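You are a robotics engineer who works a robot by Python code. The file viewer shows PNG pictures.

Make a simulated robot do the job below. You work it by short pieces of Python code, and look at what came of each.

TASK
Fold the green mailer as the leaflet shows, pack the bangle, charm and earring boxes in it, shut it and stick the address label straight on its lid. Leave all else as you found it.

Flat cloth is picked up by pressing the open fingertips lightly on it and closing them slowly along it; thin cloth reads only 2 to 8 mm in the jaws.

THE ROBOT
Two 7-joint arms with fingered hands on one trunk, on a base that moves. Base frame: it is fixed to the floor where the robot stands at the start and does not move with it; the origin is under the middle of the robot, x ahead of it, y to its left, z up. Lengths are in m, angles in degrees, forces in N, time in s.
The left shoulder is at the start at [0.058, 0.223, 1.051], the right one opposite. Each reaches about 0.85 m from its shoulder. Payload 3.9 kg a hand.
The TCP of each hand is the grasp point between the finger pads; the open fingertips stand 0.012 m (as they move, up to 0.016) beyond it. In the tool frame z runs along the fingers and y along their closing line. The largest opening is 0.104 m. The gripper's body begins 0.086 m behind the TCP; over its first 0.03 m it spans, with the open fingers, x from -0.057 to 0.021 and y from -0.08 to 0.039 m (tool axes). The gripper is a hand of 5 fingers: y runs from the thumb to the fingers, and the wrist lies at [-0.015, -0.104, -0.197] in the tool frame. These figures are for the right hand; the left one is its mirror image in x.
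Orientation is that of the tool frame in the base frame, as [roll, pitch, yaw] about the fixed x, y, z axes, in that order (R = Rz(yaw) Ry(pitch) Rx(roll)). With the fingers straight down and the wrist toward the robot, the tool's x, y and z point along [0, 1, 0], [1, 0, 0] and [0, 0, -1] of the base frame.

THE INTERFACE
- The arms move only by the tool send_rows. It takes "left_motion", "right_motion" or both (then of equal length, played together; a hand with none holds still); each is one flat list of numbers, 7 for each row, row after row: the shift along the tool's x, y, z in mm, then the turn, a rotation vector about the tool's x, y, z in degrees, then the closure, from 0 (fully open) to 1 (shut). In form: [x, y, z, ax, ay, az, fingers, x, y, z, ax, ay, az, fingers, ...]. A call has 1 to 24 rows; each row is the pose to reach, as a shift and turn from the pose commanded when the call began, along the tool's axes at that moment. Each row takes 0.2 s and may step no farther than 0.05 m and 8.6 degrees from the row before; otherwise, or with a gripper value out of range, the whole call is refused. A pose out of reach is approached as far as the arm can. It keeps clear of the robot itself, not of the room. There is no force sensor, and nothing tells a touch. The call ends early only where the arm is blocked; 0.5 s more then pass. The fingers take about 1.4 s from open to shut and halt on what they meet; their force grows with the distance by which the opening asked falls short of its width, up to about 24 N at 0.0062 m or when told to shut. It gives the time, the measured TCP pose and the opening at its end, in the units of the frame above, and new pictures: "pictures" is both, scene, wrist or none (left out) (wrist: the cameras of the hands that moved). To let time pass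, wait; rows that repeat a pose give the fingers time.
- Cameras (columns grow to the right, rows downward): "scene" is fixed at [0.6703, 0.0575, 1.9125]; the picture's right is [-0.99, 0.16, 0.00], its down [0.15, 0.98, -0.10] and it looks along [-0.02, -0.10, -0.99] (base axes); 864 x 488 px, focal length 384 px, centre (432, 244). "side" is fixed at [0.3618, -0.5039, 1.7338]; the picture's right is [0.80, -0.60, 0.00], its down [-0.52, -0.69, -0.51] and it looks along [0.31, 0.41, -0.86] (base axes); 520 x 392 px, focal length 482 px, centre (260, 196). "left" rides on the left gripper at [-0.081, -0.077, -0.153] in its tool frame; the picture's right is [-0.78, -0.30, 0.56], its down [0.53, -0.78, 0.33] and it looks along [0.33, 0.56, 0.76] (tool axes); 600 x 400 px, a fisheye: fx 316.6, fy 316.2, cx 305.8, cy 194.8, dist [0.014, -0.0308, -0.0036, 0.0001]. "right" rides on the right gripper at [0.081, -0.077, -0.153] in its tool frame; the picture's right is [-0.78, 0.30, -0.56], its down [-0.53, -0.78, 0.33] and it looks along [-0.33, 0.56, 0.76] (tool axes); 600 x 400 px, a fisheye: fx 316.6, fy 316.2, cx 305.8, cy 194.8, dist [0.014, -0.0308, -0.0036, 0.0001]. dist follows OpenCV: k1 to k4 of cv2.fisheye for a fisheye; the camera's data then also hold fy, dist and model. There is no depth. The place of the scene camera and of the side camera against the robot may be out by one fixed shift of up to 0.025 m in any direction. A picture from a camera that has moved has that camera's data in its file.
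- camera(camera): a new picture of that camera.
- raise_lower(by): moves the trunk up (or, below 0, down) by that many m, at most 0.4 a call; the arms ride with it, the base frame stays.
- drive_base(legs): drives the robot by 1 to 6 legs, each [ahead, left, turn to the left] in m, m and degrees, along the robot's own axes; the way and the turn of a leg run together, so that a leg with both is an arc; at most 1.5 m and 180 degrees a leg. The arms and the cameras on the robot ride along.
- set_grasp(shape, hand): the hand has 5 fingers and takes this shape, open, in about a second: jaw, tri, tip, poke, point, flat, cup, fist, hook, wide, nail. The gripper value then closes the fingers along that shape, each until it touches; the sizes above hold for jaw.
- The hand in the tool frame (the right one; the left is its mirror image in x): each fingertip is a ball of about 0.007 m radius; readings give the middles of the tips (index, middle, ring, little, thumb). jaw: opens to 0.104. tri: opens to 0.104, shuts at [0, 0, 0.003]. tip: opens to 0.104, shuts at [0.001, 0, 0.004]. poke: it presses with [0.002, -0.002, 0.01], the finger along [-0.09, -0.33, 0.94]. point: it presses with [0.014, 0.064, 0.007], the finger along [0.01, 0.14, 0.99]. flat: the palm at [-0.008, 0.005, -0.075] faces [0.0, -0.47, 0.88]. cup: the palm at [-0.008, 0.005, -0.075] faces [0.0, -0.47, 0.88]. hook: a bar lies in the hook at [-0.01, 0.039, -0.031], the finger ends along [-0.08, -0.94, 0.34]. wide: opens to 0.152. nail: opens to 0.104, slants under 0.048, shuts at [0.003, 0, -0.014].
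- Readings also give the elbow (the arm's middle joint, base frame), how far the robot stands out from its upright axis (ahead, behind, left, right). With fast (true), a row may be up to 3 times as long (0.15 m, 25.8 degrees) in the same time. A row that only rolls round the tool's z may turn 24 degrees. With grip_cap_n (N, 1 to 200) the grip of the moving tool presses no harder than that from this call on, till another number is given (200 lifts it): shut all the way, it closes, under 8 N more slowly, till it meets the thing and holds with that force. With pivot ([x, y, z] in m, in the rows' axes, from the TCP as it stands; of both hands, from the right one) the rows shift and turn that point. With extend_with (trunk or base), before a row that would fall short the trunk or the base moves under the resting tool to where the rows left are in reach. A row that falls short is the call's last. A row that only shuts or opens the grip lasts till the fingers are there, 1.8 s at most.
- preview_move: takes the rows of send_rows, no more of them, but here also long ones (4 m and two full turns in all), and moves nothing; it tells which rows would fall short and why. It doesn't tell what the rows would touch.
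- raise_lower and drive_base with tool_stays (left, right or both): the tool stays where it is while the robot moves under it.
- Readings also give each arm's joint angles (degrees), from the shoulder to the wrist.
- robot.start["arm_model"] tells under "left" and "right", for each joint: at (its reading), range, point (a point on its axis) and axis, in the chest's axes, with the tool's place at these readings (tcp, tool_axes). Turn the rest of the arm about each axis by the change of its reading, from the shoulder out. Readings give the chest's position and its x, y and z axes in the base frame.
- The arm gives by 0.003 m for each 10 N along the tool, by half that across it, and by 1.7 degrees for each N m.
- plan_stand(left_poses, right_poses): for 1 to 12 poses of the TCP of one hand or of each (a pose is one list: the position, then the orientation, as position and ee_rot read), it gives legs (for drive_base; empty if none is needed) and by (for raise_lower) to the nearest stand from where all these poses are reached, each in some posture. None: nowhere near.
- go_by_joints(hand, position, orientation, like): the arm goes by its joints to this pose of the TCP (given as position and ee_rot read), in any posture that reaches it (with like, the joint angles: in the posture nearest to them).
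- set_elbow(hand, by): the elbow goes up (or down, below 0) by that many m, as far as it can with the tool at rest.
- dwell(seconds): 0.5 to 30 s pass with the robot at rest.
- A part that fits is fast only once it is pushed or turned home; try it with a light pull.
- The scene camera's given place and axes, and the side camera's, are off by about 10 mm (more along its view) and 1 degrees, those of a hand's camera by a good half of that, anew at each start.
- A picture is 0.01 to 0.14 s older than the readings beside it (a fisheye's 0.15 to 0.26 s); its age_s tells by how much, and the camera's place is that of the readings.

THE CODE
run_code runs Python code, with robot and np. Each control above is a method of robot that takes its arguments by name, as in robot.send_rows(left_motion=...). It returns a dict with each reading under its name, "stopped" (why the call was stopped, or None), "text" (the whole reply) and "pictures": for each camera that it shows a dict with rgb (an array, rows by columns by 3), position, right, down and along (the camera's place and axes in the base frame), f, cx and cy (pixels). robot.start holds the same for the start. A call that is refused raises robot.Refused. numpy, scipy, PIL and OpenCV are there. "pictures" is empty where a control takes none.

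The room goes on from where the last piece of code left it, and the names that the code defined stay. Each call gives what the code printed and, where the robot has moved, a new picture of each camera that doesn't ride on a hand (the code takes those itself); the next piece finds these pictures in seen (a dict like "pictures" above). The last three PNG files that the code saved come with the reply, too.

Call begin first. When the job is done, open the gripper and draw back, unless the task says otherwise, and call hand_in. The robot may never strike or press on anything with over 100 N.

Request:
begin()

```text
The code runs in /workdir/runs/start0.
clock: 0.0
left_position: [0.6017, 0.1701, 1.1038]
left_ee_rot: [-179.9, -0.1, 90.1]
left_width: 0.1035
left_shape: jaw
left_fingertips: [[-0.0061, 0.0587, 0.0034], [0.0107, 0.0588, 0.0047], [0.0277, 0.0602, 0.0002], [0.0431, 0.057, -0.0192], [-0.0007, -0.0585, 0.0016]]
left_joint angles: [98.9, 19.7, -35.0, 80.5, 43.5, -115.3, 31.9]
left_elbow: [0.367, 0.3239, 1.0645]
right_position: [0.4239, -0.2714, 1.0304]
right_ee_rot: [180.0, 0.0, 90.0]
right_width: 0.1035
right_shape: jaw
right_fingertips: [[0.0061, 0.0586, 0.0033], [-0.0107, 0.0594, 0.0037], [-0.0282, 0.0587, -0.0005], [-0.0433, 0.0572, -0.0189], [0.0002, -0.0587, 0.002]]
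right_joint angles: [4.3, 124.6, 28.4, 126.1, 100.7, -60.6, 53.8]
right_elbow: [0.0947, -0.4856, 1.2414]
trunk travel left (down, up): [-0.175, 0.216]
robot x, y, heading: [0.0058, -0.0029, -0.1]
stands out: [0.678, 0.424, 0.399, 0.568]
chest position: [0.0194, -0.0005, 1.0566]
chest axes: [[0.9858, 0.0001, -0.1682], [0.0, 1.0, 0.0008], [0.1682, -0.0008, 0.9858]]
at 0 s; pictures: scene, side
```

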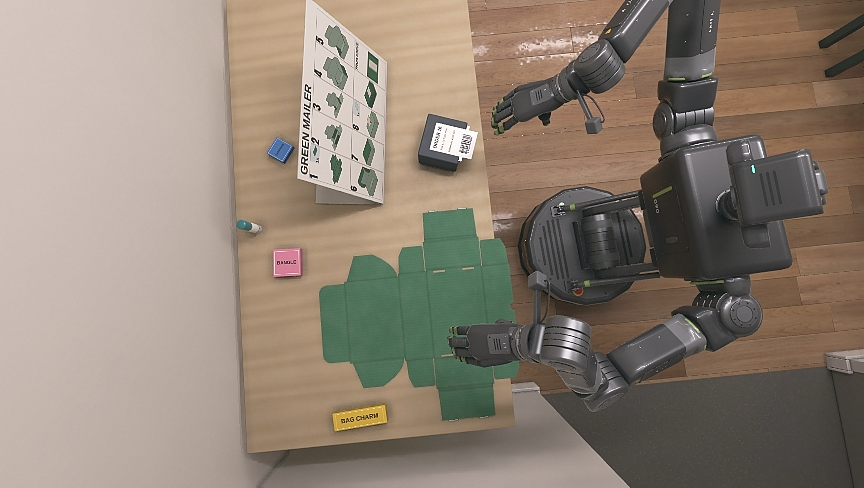

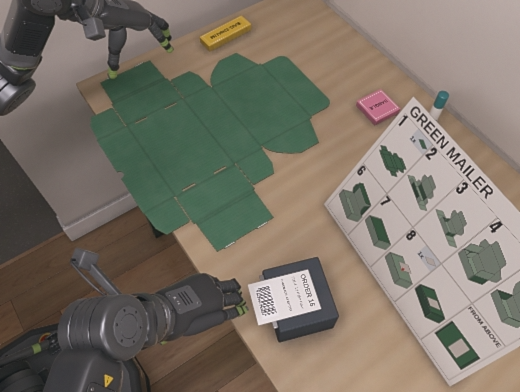

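```python
import numpy as np, cv2, json
from PIL import Image
print(robot.start.keys())
print(robot.start['arm_model'])
print(robot.start['text'][:1500])
P={}
for c in ['scene','side','left','right']:
    r=robot.camera(camera=c)
    P[c]=r['pictures'][c]
    print(c,{k:v for k,v in P[c].items() if k!='rgb'})
Image.fromarray(P['left']['rgb']).resize((1200,800),Image.LANCZOS).save('l.png')
Image.fromarray(P['right']['rgb']).resize((1200,800),Image.LANCZOS).save('r.png')
Image.fromarray(P['scene']['rgb'][0:488,220:560]).resize((340*3,488*3),Image.LANCZOS).save('s.png')
```

```text
dict_keys(['stopped', 'text', 'clock', 'left_position', 'left_ee_rot', 'left_width', 'left_shape', 'left_fingertips', 'left_joint angles', 'left_elbow', 'right_position', 'right_ee_rot', 'right_width', 'right_shape', 'right_fingertips', 'right_joint angles', 'right_elbow', 'trunk travel left (down, up)', 'robot x, y, heading', 'stands out', 'chest position', 'chest axes', 'pictures', 'arm_model'])
{'left': {'at': [98.86, 19.69, -35.0, 80.52, 43.5, -115.28, 31.85], 'range': [[-66.0, 170.0], [-23.0, 147.0], [-147.0, 147.0], [2.0, 144.0], [-164.0, 164.0], [-115.0, 115.0], [-172.0, 172.0]], 'point': [[0.0381, 0.1544, 0.0003], [0.0382, 0.2239, 0.0002], [0.1296, 0.257, 0.0146], [0.3441, 0.3235, 0.0649], [0.3831, 0.2858, 0.1475], [0.4275, 0.1878, 0.3228], [0.4675, 0.1877, 0.2851]], 'axis': [[-0.0001, -1.0, 0.0008], [-0.1556, 0.0008, 0.9878], [-0.9301, -0.337, -0.1462], [0.3618, -0.7717, -0.5231], [-0.2157, 0.4766, -0.8523], [-0.3618, -0.8497, -0.3836], [-0.728, 0.0005, 0.6856]], 'slides': [False, False, False, False, False, False, False], 'tcp': [0.5637, 0.1726, 0.146], 'tool_axes': [[0.0001, 1.0, -0.0007], [0.9856, 0.0, 0.1688], [0.1688, -0.0007, -0.9856]]}, 'right': {'at': [4.33, 124.55, 28.4, 126.07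, 100.68, -60.58, 53.79], 'range': [[-66.0, 170.0], [-23.0, 147.0], [-147.0, 147.0], [2.0, 144.0], [-164.0, 164.0], [-115.0, 115.0], [-172.0, 172.0]], 'point': [[0.0381, -0.1527, 0.0005], [0.0381, -0.2222, 0.0006], [0.0338, -0.3031, 0.0562], [0.0407, -0.4865, 0.1952], [0.1187, -0.4286, 0.2133], [0.2647, -0.2841, 0.221], [0.3048, -0.2841, 0.1833]], 'axis': [[-0.0001, -1.0, 0.0008], [-0.997, 0.0001, -0.0772], [-0.0439, -0.8232, 0.5661], [-0.5301, 0.4995, 0.6852], [0.7103, 0.7029, 0.0371], [0.5533, -0.5902, 0.5878], [0.7279, -0.0005, -0.6856]], 'slides': [False, False, False, False, False, False, False], 'tcp': [0.4009, -0.2692, 0.0442], 'tool_axes': [[-0.0001, 1.0, -0.0008], [0.9857, 0.0002, 0.1687], [0.1687, -0.0008, -0.9857]]}}
clock: 0.0
left_position: [0.6017, 0.1701, 1.1038]
left_ee_rot: [-179.9, -0.1, 90.1]
left_width: 0.1035
left_shape: jaw
left_fingertips: [[-0.0061, 0.0587, 0.0034], [0.0107, 0.0588, 0.0047], [0.0277, 0.0602, 0.0002], [0.0431, 0.057, -0.0192], [-0.0007, -0.0585, 0.0016]]
left_joint angles: [98.9, 19.7, -35.0, 80.5, 43.5, -115.3, 31.9]
left_elbow: [0.367, 0.3239, 1.0645]
right_position: [0.4239, -0.2714, 1.0304]
right_ee_rot: [180.0, 0.0, 90.0]
right_width: 0.1035
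right_shape: jaw
right_fingertips: [[0.0061, 0.0586, 0.0033], [-0.0107, 0.0594, 0.0037], [-0.0282, 0.0587, -0.0005], [-0.0433, 0.0572, -0.0189], [0.0002, -0.0587, 0.002]]
right_joint angles: [4.3, 124.6, 28.4, 126.1, 100.7, -60.6, 53.8]
right_elbow: [0.0947, -0.4856, 1.2414]
trunk travel left (down, up): [-0.175, 0.216]
robot x, y, heading: [0.0058, -0.0029, -0.1]
stands out: [0.678, 0.424, 0.399, 0.568]
chest position: [0.0194, -0.0005, 1.0566]
chest axes: [[0.9858, 0.0001, -0.1682], [0.0, 1.0, 0.0008], [0.1682, -0.0008, 0.9858]]
scene {'position': array([0.6703, 0.0575, 1.9125]), 'right': array([-0.9879,  0.1552,  0.    ]), 'down': array([ 0.1543,  0.9826, -0.1037]), 'along': array([-0.0161, -0.1024, -0.9946]), 'f': 384.4, 'cx': 432.0, 'cy': 244.0, 'age_s': 0.109}
side {'position': array([ 0.3618, -0.5039,  1.7338]), 'right': array([ 0.7996, -0.6005,  0.    ]), 'down': array([-0.5158, -0.6868, -0.5121]), 'along': array([ 0.3075,  0.4095, -0.8589]), 'f': 482.4, 'cx': 260.0, 'cy': 196.0, 'age_s': 0.097}
left {'position': array([0.5254, 0.0897, 1.2587]), 'right': array([-0.2973, -0.7756, -0.5567]), 'down': array([-0.7776,  0.5351, -0.3302]), 'along': array([ 0.5541,  0.3347, -0.7622]), 'f': 316.6, 'cx': 305.8, 'cy': 194.8, 'fy': 316.2, 'dist': array([ 0.014 , -0.0308, -0.0036,  0.0001]), 'model': 'fisheye', 'age_s': 0.221}
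right {'position': array([ 0.3479, -0.1901,  1.1849]), 'right': array([ 0.2983, -0.7762,  0.5555]), 'down': array([-0.7776, -0.5351, -0.3301]), 'along': array([ 0.5536, -0.3335, -0.7631]), 'f': 316.6, 'cx': 305.8, 'cy': 194.8, 'fy': 316.2, 'dist': array([ 0.014 , -0.0308, -0.0036,  0.0001]), 'model': 'fisheye', 'age_s': 0.155}
at 0 s; pictures: l.png, r.png, s.png
```

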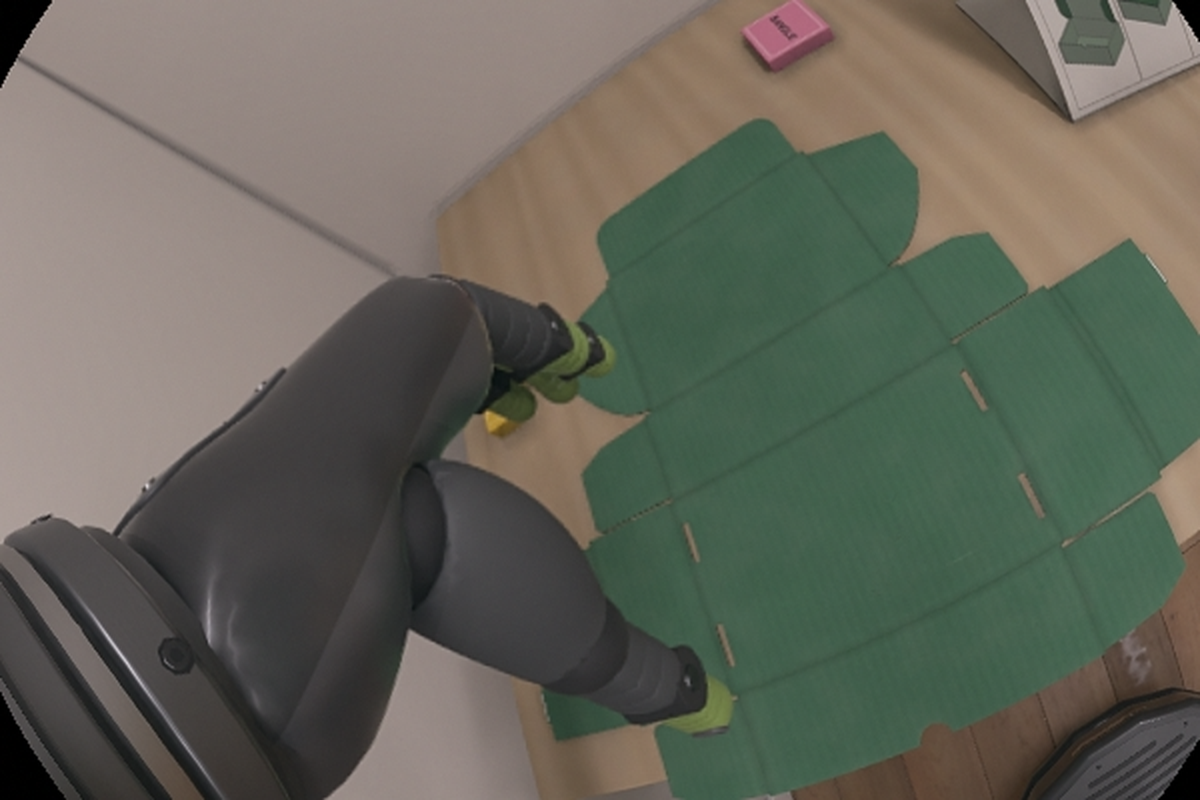

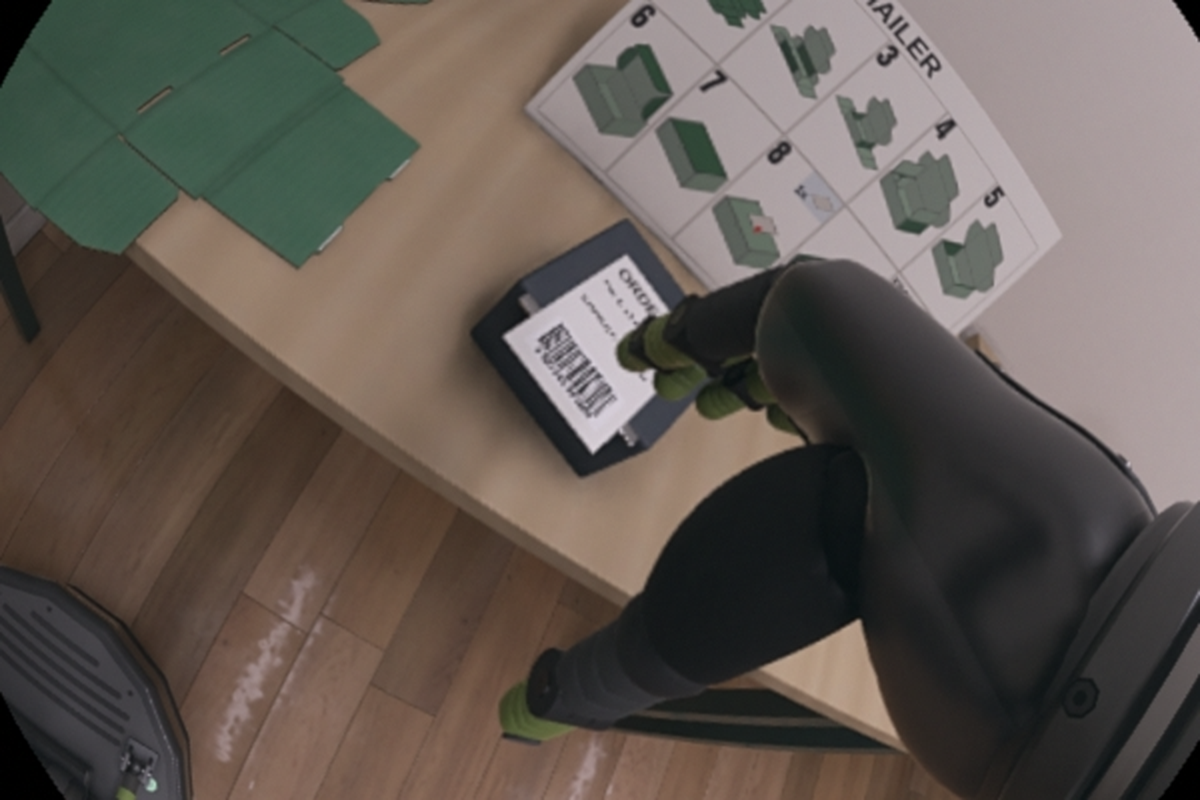

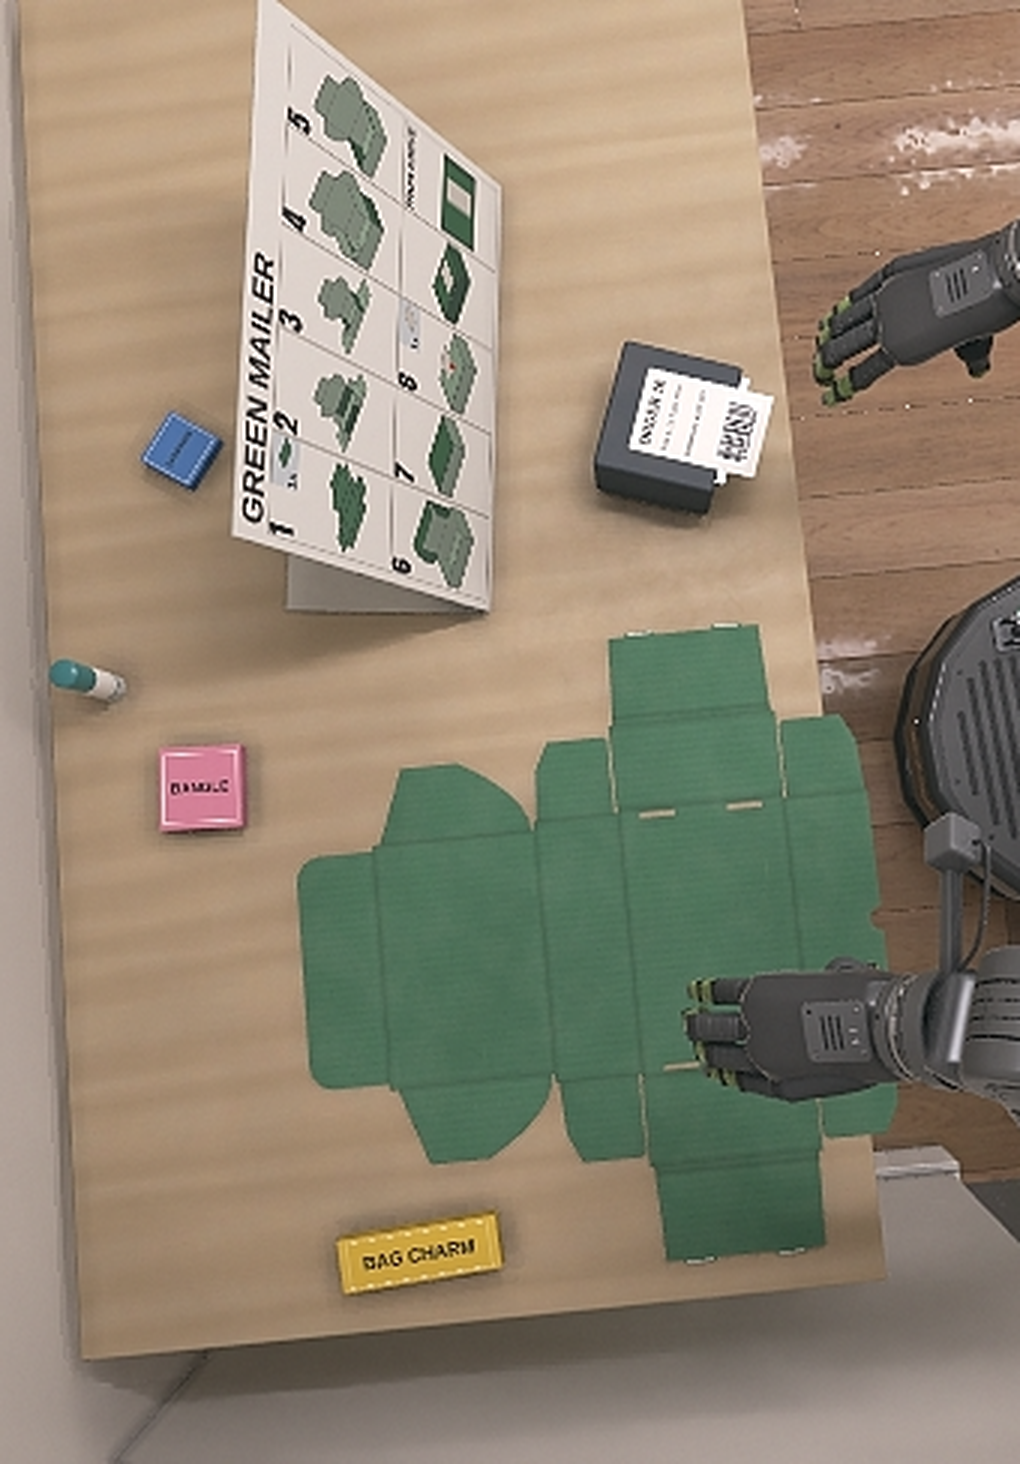

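```python
lib = r'''
import numpy as np, cv2, time
from PIL import Image, ImageDraw
from scipy.spatial.transform import Rotation as Rot, Slerp
np.set_printoptions(precision=4, suppress=True, linewidth=160)
def A(*a): return np.array(a,float) if len(a)>1 else np.array(a[0],float)
def unit(v): v=np.array(v,float); return v/np.linalg.norm(v)
def camR(c): return np.array([c['right'],c['down'],c['along']],float).T
def ray(c,u,v):
    x=(u-c['cx'])/c['f']; y=(v-c['cy'])/c.get('fy',c['f'])
    if c.get('model')=='fisheye':
        td=np.hypot(x,y); k=c['dist']; t=td
        for _ in range(20):
            f=t*(1+k[0]*t**2+k[1]*t**4+k[2]*t**6+k[3]*t**8)-td
            df=1+3*k[0]*t**2+5*k[1]*t**4+7*k[2]*t**6+9*k[3]*t**8
            t-=f/df
        s=np.sin(t)/td if td>1e-9 else 1
        d=np.array([x*s,y*s,np.cos(t)])
    else: d=np.array([x,y,1.])
    d=camR(c)@d
    return np.array(c['position'],float), d/np.linalg.norm(d)
def proj(c,P):
    P=np.array(P,float); one=P.ndim==1; P=np.atleast_2d(P)
    q=(P-np.array(c['position']))@camR(c)
    if c.get('model')=='fisheye':
        r=np.hypot(q[:,0],q[:,1]); t=np.arctan2(r,q[:,2]); k=c['dist']
        td=t*(1+k[0]*t**2+k[1]*t**4+k[2]*t**6+k[3]*t**8)
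        s=td/np.maximum(r,1e-9); x=q[:,0]*s; y=q[:,1]*s
        x=np.where(t>1.45,1e3,x)
    else: x=q[:,0]/q[:,2]; y=q[:,1]/q[:,2]
    o=np.stack([c['cx']+c['f']*x,c['cy']+c.get('fy',c['f'])*y],1)
    return o[0] if one else o
def onz(c,u,v,z):
    o,d=ray(c,u,v); return o+d*(z-o[2])/d[2]
def onplane(c,u,v,p,n):
    o,d=ray(c,u,v); n=A(n); return o+d*((A(p)-o)@n)/(d@n)
def tri(*obs):
    M=np.zeros((3,3)); b=np.zeros(3); L=[]
    for c,u,v in obs:
        o,d=ray(c,u,v); Q=np.eye(3)-np.outer(d,d); M+=Q; b+=Q@o; L.append((o,Q))
    p=np.linalg.solve(M,b)
    return p,[round(float(np.linalg.norm(Q@(p-o))),4) for o,Q in L]
def save(c,name,box=None,s=2):
    im=Image.fromarray(c['rgb'] if isinstance(c,dict) else c)
    if box: im=im.crop(box)
    im.resize((int(im.width*s),int(im.height*s)),Image.LANCZOS).save(name)
def warp(c,o,ex,ey,w,h,res=0.001):
    # picture of the plane o + a*ex + b*ey ; a to the right, b downward
    a,b=np.meshgrid(np.arange(int(w/res))*res,np.arange(int(h/res))*res)
    Pn=A(o)+a.reshape(-1,1)*A(ex)+b.reshape(-1,1)*A(ey)
    uv=proj(c,Pn).astype(np.float32)
    return cv2.remap(c['rgb'],uv[:,0].reshape(a.shape),uv[:,1].reshape(a.shape),cv2.INTER_CUBIC)
def E2R(e): return Rot.from_euler('xyz',e,degrees=True).as_matrix()
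def R2E(R): return Rot.from_matrix(R).as_euler('xyz',degrees=True)
def RV(v): return Rot.from_rotvec(v,degrees=True).as_matrix()
def Rx(a): return RV([a,0,0])
def Ry(a): return RV([0,a,0])
def Rz(a): return RV([0,0,a])
def ang(R1,R2): return np.degrees(Rot.from_matrix(R1.T@R2).magnitude())
def Rzy(z,y):
    z=unit(z); y=A(y); y=unit(y-z*(y@z)); return np.array([np.cross(y,z),y,z]).T
RD=np.array([[0,1,0],[1,0,0],[0,0,-1.]]).T
'''
open('lib.py','w').write(lib); exec(lib)
S,D,L,Rr=P['scene'],P['side'],P['left'],P['right']
def s3(u,v): return (S,220+(u+.5)/3-.5,(v+.5)/3-.5)
def h2(c,u,v): return (c,(u+.5)/2-.5,(v+.5)/2-.5)
# right inner flap corners
print(tri(s3(609,639),(D,273,217),h2(L,1130,239),h2(Rr,420,146)))
print(tri(h2(L,1130,239),h2(Rr,420,146)))
print(tri(s3(757,625),(D,219,251),h2(Rr,299,268)))
print('slots',tri(h2(L,974,390),h2(Rr,235,45)),tri(h2(L,1031,496),h2(Rr,155,100)))
print('slots',tri(s3(657,814),h2(L,974,390),h2(Rr,235,45)),tri(s3(744,805),h2(L,1031,496),h2(Rr,155,100)))
print('leaflet',tri(s3(489,611),(D,325,206),h2(L,1072,120),h2(Rr,525,108)))
print(tri(s3(233,537),(D,415,97)))
print(tri(s3(503,184),(D,449,385)))
```

```text
(array([ 0.6698, -0.1363,  0.8535]), [0.0076, 0.0043, 0.0075, 0.0066])
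(array([ 0.6741, -0.1312,  0.8522]), [0.0037, 0.0037])
(array([ 0.5308, -0.1316,  0.858 ]), [0.0036, 0.0079, 0.0084])
slots (array([0.6533, 0.0329, 0.8545]), [0.0037, 0.0037]) (array([0.5748, 0.0376, 0.8546]), [0.0037, 0.0037])
slots (array([0.6489, 0.0295, 0.86  ]), [0.0047, 0.006, 0.0041]) (array([0.5706, 0.0338, 0.8609]), [0.0054, 0.0069, 0.0035])
leaflet (array([ 0.7758, -0.1792,  0.8525]), [0.0079, 0.0063, 0.0081, 0.0079])
(array([ 0.919 , -0.2079,  1.1088]), [0.0013, 0.0013])
(array([ 0.6971, -0.5801,  0.887 ]), [0.0007, 0.0007])
at 0 s; pictures: none, as the robot has not moved
```

```python
lib2 = r'''
ST={}
def upd(r):
    for k,v in r.items():
        if k not in('pictures',): ST[k]=v
    return r
def pose(h): return A(ST[h+'_position']), E2R(ST[h+'_ee_rot'])
CMD={}; GR={'left':0.,'right':0.}
def sync(h=None):
    for k in ([h] if h else ['left','right']): CMD[k]=pose(k)
def interp(p0,R0,wps,step,dang):
    out=[]
    for w in wps:
        p1=p0 if w[0] is None else A(w[0]); R1=R0 if w[1] is None else w[1]
        n=max(1,int(np.ceil(np.linalg.norm(p1-p0)/step-1e-6)),int(np.ceil(ang(R0,R1)/dang-1e-6)))
        rv=Rot.from_matrix(R0.T@R1).as_rotvec()
        for i in range(1,n+1):
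            out.append((p0+(p1-p0)*i/n,R0@Rot.from_rotvec(rv*i/n).as_matrix(),w[2] if len(w)>2 else None))
        p0,R0=p1,R1
    return out
def mkrows(h,seq):
    p0,R0=CMD[h]; g=GR[h]; rows=[]
    for p,R,gg in seq:
        if gg is not None: g=gg
        rows+=list(R0.T@(p-p0)*1000)+list(Rot.from_matrix(R0.T@R).as_rotvec(degrees=True))+[g]
    return [float(x) for x in rows],g
def play(L=None,R=None,quiet=False,**kw):
    seqs={h:list(s) for h,s in(('left',L),('right',R)) if s}
    n=max(len(s) for s in seqs.values())
    for h in seqs: seqs[h]+= [seqs[h][-1]]*(n-len(seqs[h]))
    ok=True
    for i in range(0,n,24):
        a={};gs={}
        for h,s in seqs.items(): a[h+'_motion'],gs[h]=mkrows(h,s[i:i+24])
        r=upd(robot.send_rows(**a,**kw))
        for h,s in seqs.items():
            GR[h]=gs[h]; CMD[h]=s[i:i+24][-1][:2]
        if r['stopped'] or 'short' in r['text']:
            print('STOPPED',r['stopped']); print([l for l in r['text'].split('\n') if not l.startswith(('left_','right_','chest','clock','trunk','robot x','stands'))]); ok=False
            for h in seqs:
                print(h,'wanted',CMD[h][0]); sync(h)
            break
    if not quiet or not ok:
        for h in seqs: rep(h)
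    return ok
def rep(h):
    p,R=pose(h); print(h,'at',p,'err mm',np.round((p-CMD[h][0])*1000,1),'ang',round(ang(R,CMD[h][1]),1),'w',ST[h+'_width'],'q',ST[h+'_joint angles'],'t',ST['clock'])
def path(h,wps,step=0.03,dang=7): return interp(*CMD[h],wps,step,dang)
def mv(h,p=None,R=None,g=None,step=0.03,dang=7,**kw):
    s=path(h,[(p,R,g)],step,dang)
    return play(**{h[0].upper():s},**kw)
def mvs(h,wps,step=0.03,dang=7,**kw):
    return play(**{h[0].upper():path(h,wps,step,dang)},**kw)
def rel(h,d,**kw): return mv(h,CMD[h][0]+A(d),**kw)
def prev(h,wps):
    seq=[(A(w[0]),w[1],None) for w in wps]
    rows,_=mkrows(h,seq)
    r=robot.preview_move(**{h+'_motion':rows}); return r['text']
def gbj(h,p,R,like=None):
    kw={} if like is None else {'like':[float(x) for x in like]}
    r=upd(robot.go_by_joints(hand=h,position=[float(x) for x in p],orientation=[float(x) for x in R2E(R)],**kw))
    CMD[h]=(A(p),R)
    if r['stopped']: print('STOPPED',r['stopped']); sync(h)
    rep(h)
def shape(h,s):
    r=upd(robot.set_grasp(shape=s,hand=h)); GR[h]=0.
    if r['stopped']: print(r['stopped'])
    return A(r[h+'_fingertips'])
def tips(h):
    p,R=pose(h); return p+A(ST[h+'_fingertips'])@R.T
LOG=[]
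def cam(c):
    r=robot.camera(camera=c); x=r['pictures'][c]; x['name']=c
    if c in('left','right'): x['tp'],x['tR']=pose(c)
    LOG.append(x); x['id']=len(LOG)-1
    return x
CAMT={'right':(A(0.081,-0.077,-0.153),np.array([[-0.78,0.30,-0.56],[-0.53,-0.78,0.33],[-0.33,0.56,0.76]]).T),
      'left':(A(-0.081,-0.077,-0.153),np.array([[-0.78,-0.30,0.56],[0.53,-0.78,0.33],[0.33,0.56,0.76]]).T)}
'''
open('lib2.py','w').write(lib2); exec(lib2)
upd(robot.start); sync()
r=robot.camera(camera='right'); print(r.keys())
for h in ['left','right']:
    p,R=pose(h); c=P[h]
    CAMT[h]=(R.T@(c['position']-p),R.T@camR(c)); print(CAMT[h])
    c['tp'],c['tR']=p,R; c['name']=h
R1=Ry(-35)@RD
R1=Rz(5)@R1
p1=A(0.66,-0.46,1.10)
print(p1+R1@CAMT['right'][0], R1@CAMT['right'][1][:,2])
print(prev('right',[(A(0.5,-0.35,1.1),RD),(p1,R1)]))
```

```text
dict_keys(['stopped', 'text', 'taken', 'pictures'])
(array([-0.08  , -0.0767, -0.1549]), array([[-0.7761,  0.5359,  0.3324],
       [-0.2977, -0.7761,  0.556 ],
       [ 0.5559,  0.3325,  0.7618]]))
(array([ 0.0813, -0.076 , -0.1545]), array([[-0.7762, -0.5351, -0.3335],
       [ 0.2983, -0.7776,  0.5536],
       [-0.5555,  0.3301,  0.7631]]))
[ 0.5026 -0.3922  1.183 ] [ 0.9169 -0.2546 -0.3076]
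every row is in reach
right fingertips at the last pose, as now bent (base frame): [[0.708, -0.448, 1.133], [0.711, -0.465, 1.132], [0.71, -0.482, 1.136], [0.699, -0.498, 1.15], [0.613, -0.463, 1.066]]
at 0 s; pictures: scene, side
```

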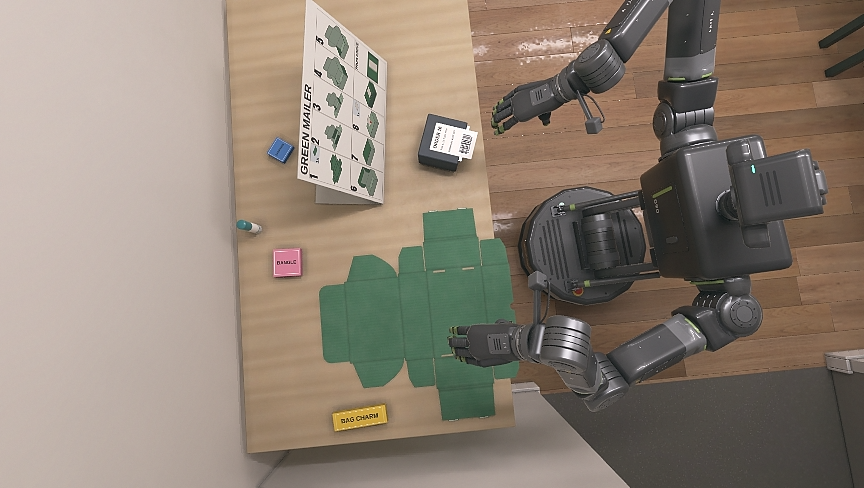

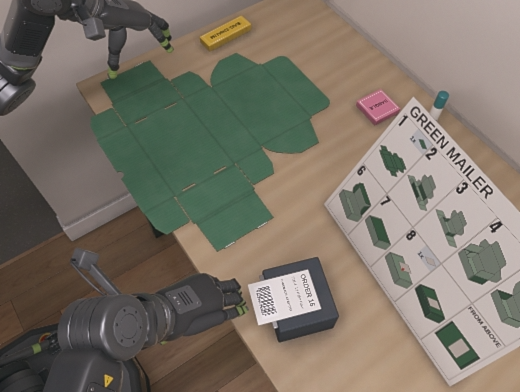

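```python
R1=Rz(10)@Ry(-18)@RD
mvs('right',[(A(0.48,-0.30,1.10),RD),(A(0.70,-0.40,1.06),R1)])
c1=cam('right')
o=A(0.919,-0.208,1.109); bl=A(0.776,-0.179,0.853)
ey=unit(bl-o); ex=A(0.697,-0.58,0.853)-bl; ex=unit(ex-ey*(ex@ey))
print(ex,ey)
save(c1,'a.png')
Image.fromarray(warp(c1,o-0.02*ex-0.02*ey,ex,ey,0.50,0.34,0.0003)).save('b.png')
```

```text
right at [ 0.7008 -0.3994  1.0624] err mm [0.8 0.6 2.4] ang 0.1 w 0.1036 q [-40.2, 131.6, 49.5, 63.2, 120.6, -39.4, -5.3] t 3.9
[-0.1946 -0.9809 -0.0024] [-0.4853  0.0984 -0.8688]
at 4 s; pictures: scene, side, a.png, b.png
```

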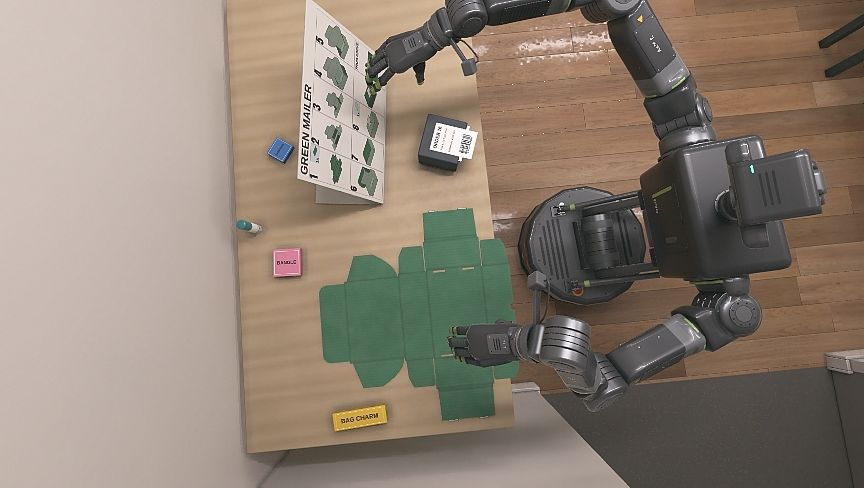

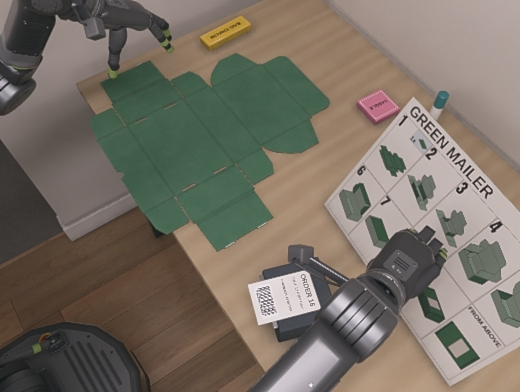

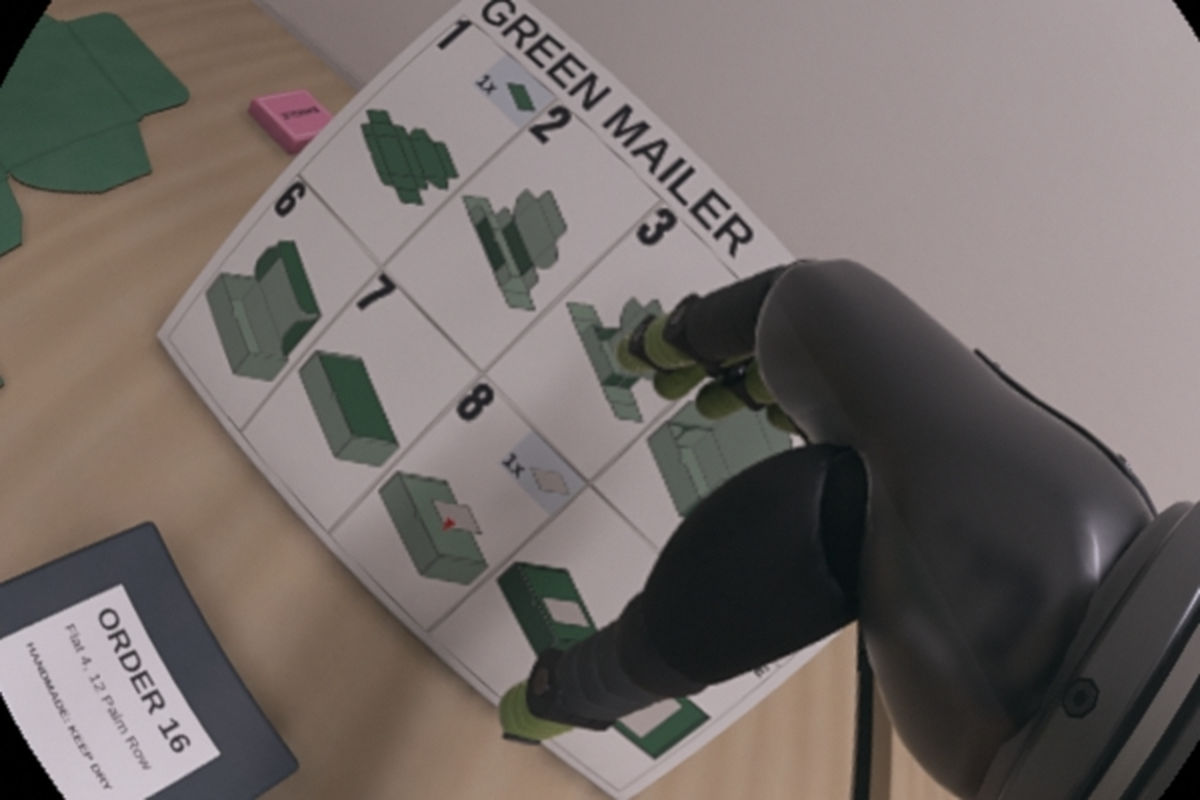

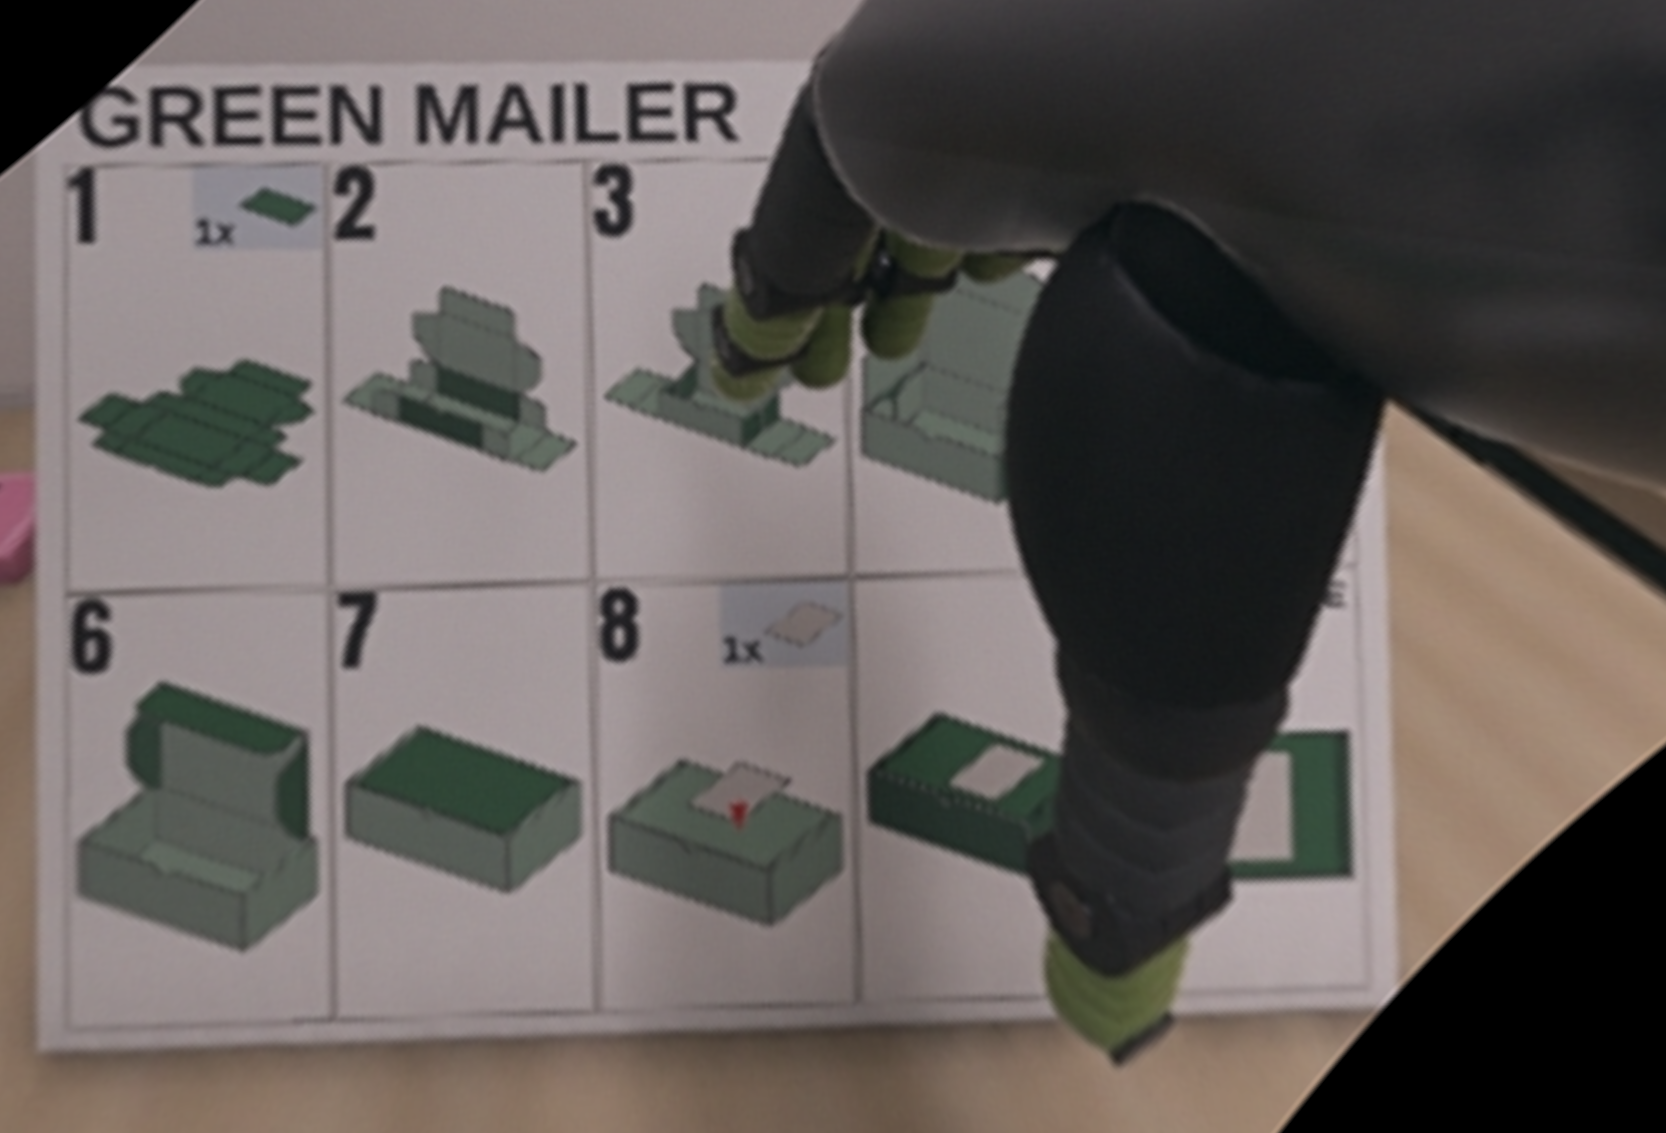

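```python
mv('right',A(0.675,-0.56,1.05),Rz(15)@Ry(-20)@RD)
c2=cam('right')
Image.fromarray(warp(c2,o+0.12*ex-0.0*ey,ex,ey,0.30,0.30,0.00022)).save('b.png')
mv('right',A(0.66,-0.64,1.03),Rz(15)@Ry(-15)@RD)
c3=cam('right')
Image.fromarray(warp(c3,o+0.12*ex-0.0*ey,ex,ey,0.30,0.30,0.00022)).save('a.png')
```

```text
right at [ 0.6743 -0.5582  1.0525] err mm [-0.7  1.8  2.5] ang 0.2 w 0.1036 q [-54.8, 128.2, 66.6, 28.7, 139.2, -59.1, -47.4] t 5.6
STOPPED None
['right hand out of reach, approached as far as the arm can: row 1 (row 1: the arm is stretched; short by 0.009 m and 1.0 degrees)', "right joints allow a turn about the tool's z of: [100.0, 0.0]"]
right wanted [ 0.66 -0.64  1.03]
right at [ 0.6715 -0.5762  1.0483] err mm [0. 0. 0.] ang 0.0 w 0.1036 q [-59.6, 134.9, 69.2, 10.8, 142.5, -67.6, -55.0] t 6.7
at 7 s; pictures: scene, side, b.png, a.png
```

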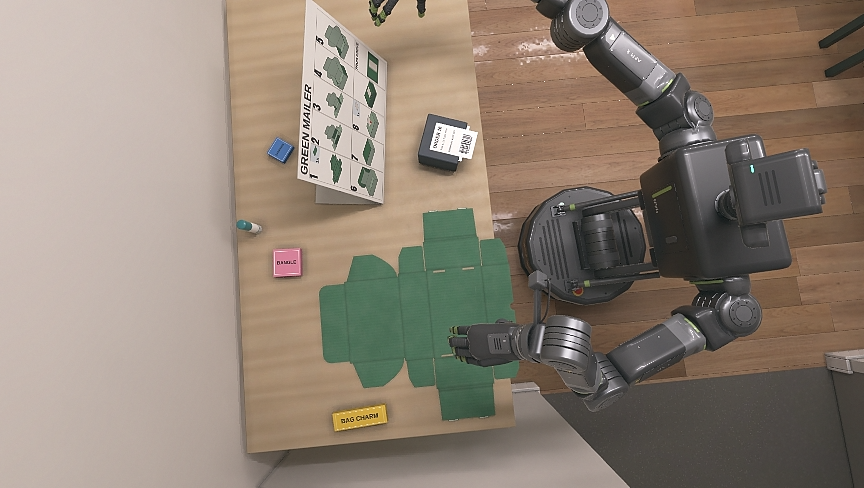

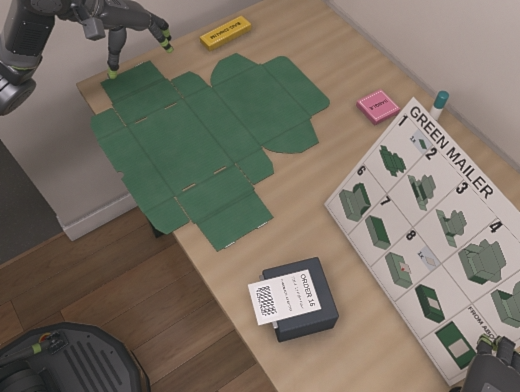

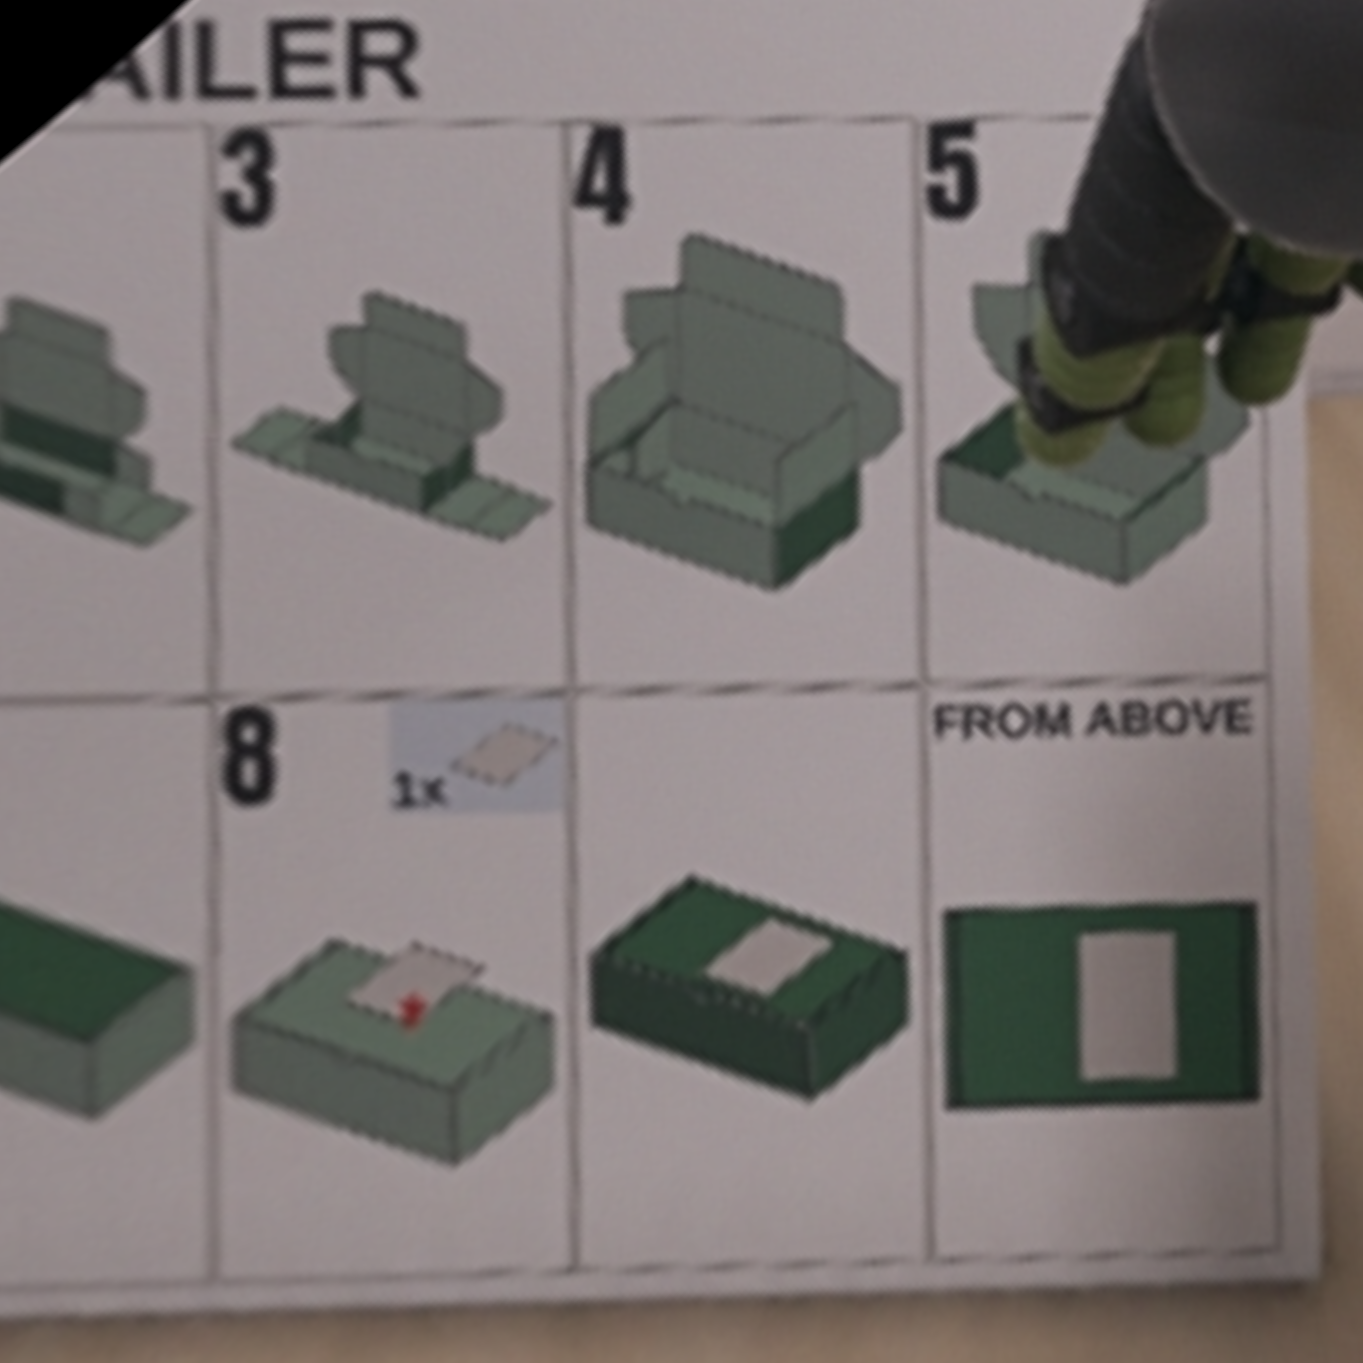

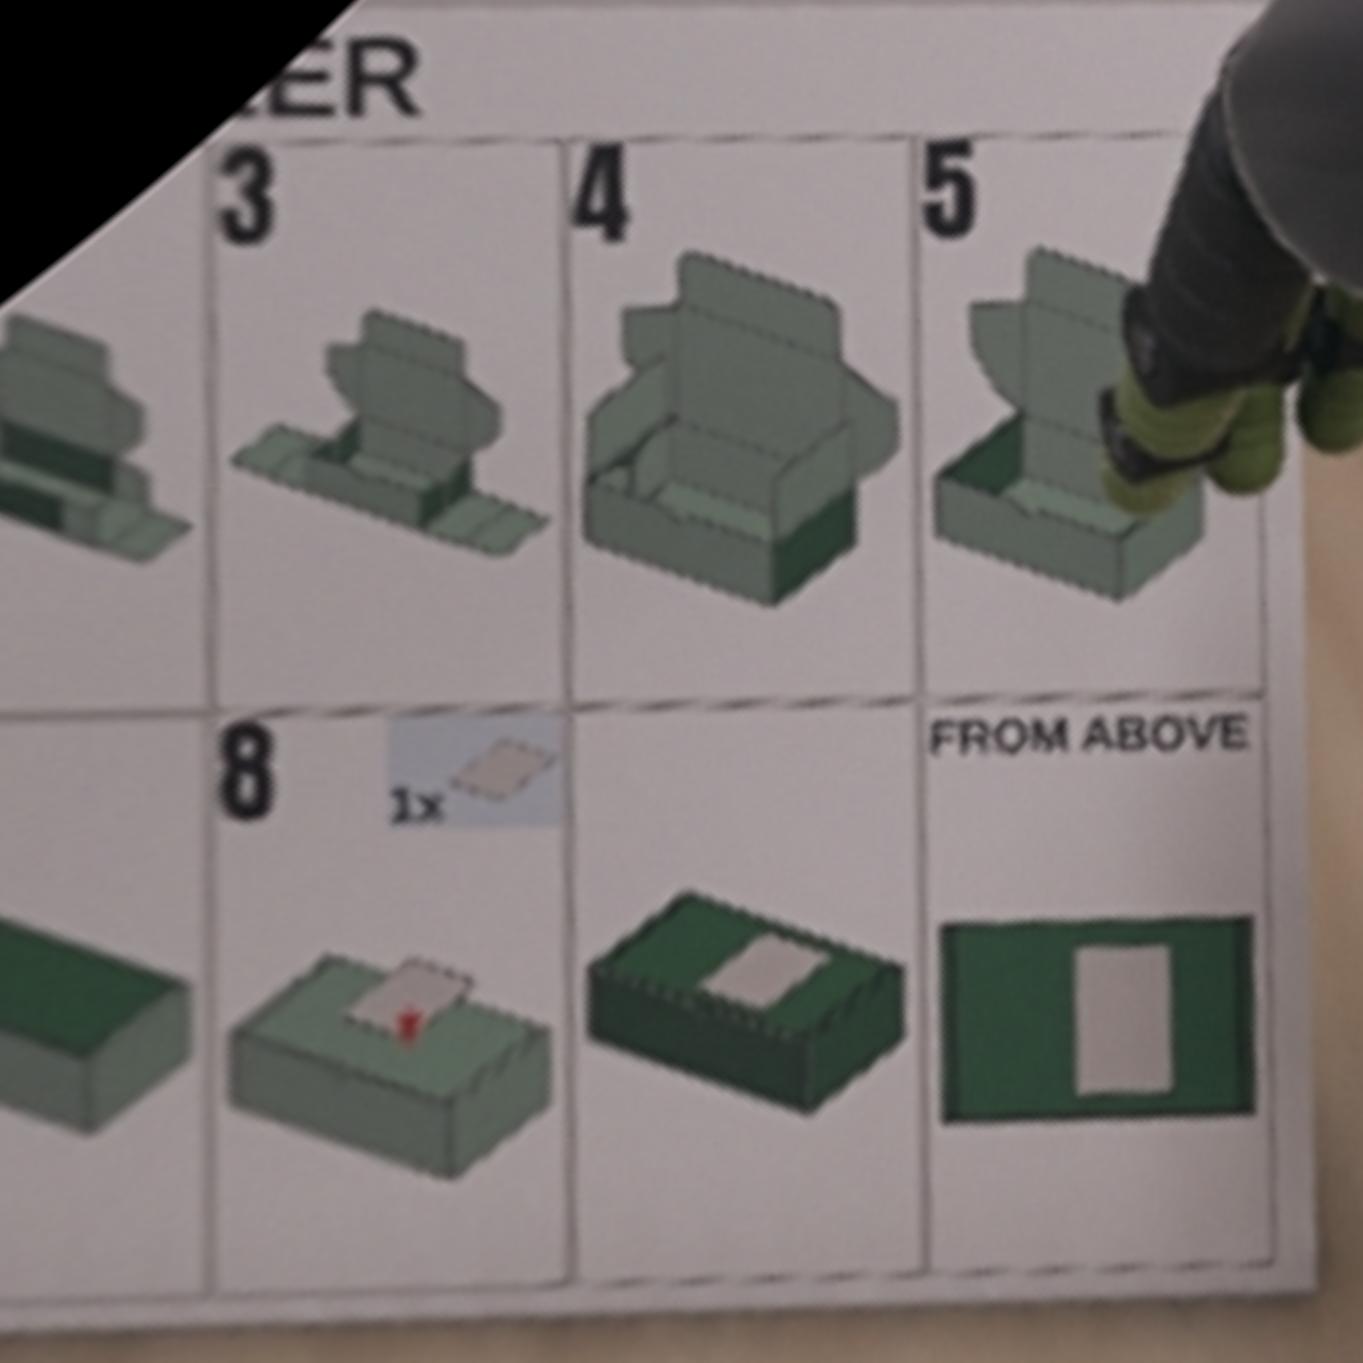

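```python
mvs('right',[(A(0.55,-0.40,1.10),RD),(A(0.50,-0.2,1.10),RD)])
CAL=[P['left'],P['right']]
mv('left',A(0.55,0.33,1.10),Rz(0)@RD); CAL.append(cam('left'))
mv('left',A(0.62,0.28,1.02),Rz(-25)@Ry(10)@RD); CAL.append(cam('left'))
mv('left',A(0.52,0.26,1.0),Rz(-10)@Ry(-15)@RD); CAL.append(cam('left'))
mv('left',A(0.42,0.33,1.10),Rz(-20)@RD); CAL.append(cam('left'))
mv('right',A(0.55,-0.08,1.08),Rz(30)@RD); CAL.append(cam('right'))
mv('right',A(0.64,0.0,1.02),Rz(55)@RD); CAL.append(cam('right'))
mv('right',A(0.52,0.0,1.0),Rz(30)@Ry(-15)@RD); CAL.append(cam('right'))
mv('right',A(0.45,-0.15,1.1),Rz(20)@RD); CAL.append(cam('right'))
def sheet(cs,name,cols=3,s=1):
    ims=[c['rgb'] if isinstance(c,dict) else c for c in cs]
    h=max(i.shape[0] for i in ims); w=max(i.shape[1] for i in ims)
    rows=(len(ims)+cols-1)//cols
    o=np.zeros((rows*h,cols*w,3),np.uint8)
    for k,i in enumerate(ims): o[(k//cols)*h:(k//cols)*h+i.shape[0],(k%cols)*w:(k%cols)*w+i.shape[1]]=i
    save(o,name,s=s)
sheet(CAL[2:],'a.png')
```

```text
right at [ 0.4991 -0.2016  1.1004] err mm [-0.9 -1.6  0.4] ang 0.1 w 0.1036 q [-14.0, 139.5, 49.2, 105.0, 107.4, -65.6, 52.8] t 10.6
left at [0.5503 0.3315 1.1001] err mm [0.3 1.5 0.1] ang 0.1 w 0.1035 q [105.1, 51.7, -49.1, 89.8, 70.4, -104.3, 28.6] t 12.9
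left at [0.6193 0.2821 1.0195] err mm [-0.7  2.1 -0.5] ang 0.3 w 0.1035 q [100.4, 38.6, -53.8, 67.8, 75.2, -96.9, 0.0] t 14.6
left at [0.5193 0.2627 1.0015] err mm [-0.7  2.7  1.5] ang 0.3 w 0.1035 q [82.7, 65.1, -46.0, 121.5, 64.1, -78.6, 40.5] t 16.0
left at [0.4222 0.333  1.1002] err mm [2.2 3.  0.2] ang 0.4 w 0.1035 q [99.4, 68.1, -37.4, 109.0, 94.1, -104.6, 20.9] t 18.4
right at [ 0.5519 -0.081   1.08  ] err mm [ 1.9 -1.   0. ] ang 0.4 w 0.1036 q [-50.7, 146.6, 88.3, 90.1, 97.2, -72.2, 30.4] t 20.6
STOPPED None
['right hand out of reach, approached as far as the arm can: row 1 (row 1: joint 2 at its end (1 is at the shoulder); short by 0.025 m and 5.0 degrees)', "right joints allow a turn about the tool's z of: [0.0, -20.0]"]
right wanted [0.64 0.   1.02]
right at [ 0.553  -0.0806  1.0783] err mm [0. 0. 0.] ang 0.0 w 0.1036 q [-50.9, 146.6, 88.3, 89.7, 97.4, -72.0, 29.5] t 21.9
STOPPED None
['right hand out of reach, approached as far as the arm can: row 4 (row 4: joint 2 at its end (1 is at the shoulder); short by 0.008 m and 1.0 degrees)', "right joints allow a turn about the tool's z of: [0.0, -50.0]"]
right wanted [0.52 0.   1.  ]
right at [ 0.52   -0.0059  1.0047] err mm [0. 0. 0.] ang 0.0 w 0.1036 q [-57.4, 146.7, 86.7, 112.7, 68.2, -60.4, 60.9] t 23.3
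right at [ 0.4528 -0.148   1.0991] err mm [ 2.8  2.  -0.9] ang 0.7 w 0.1036 q [-35.7, 131.3, 83.7, 110.7, 102.1, -77.6, 44.5] t 25.2
at 25 s; pictures: scene, side, a.png
```

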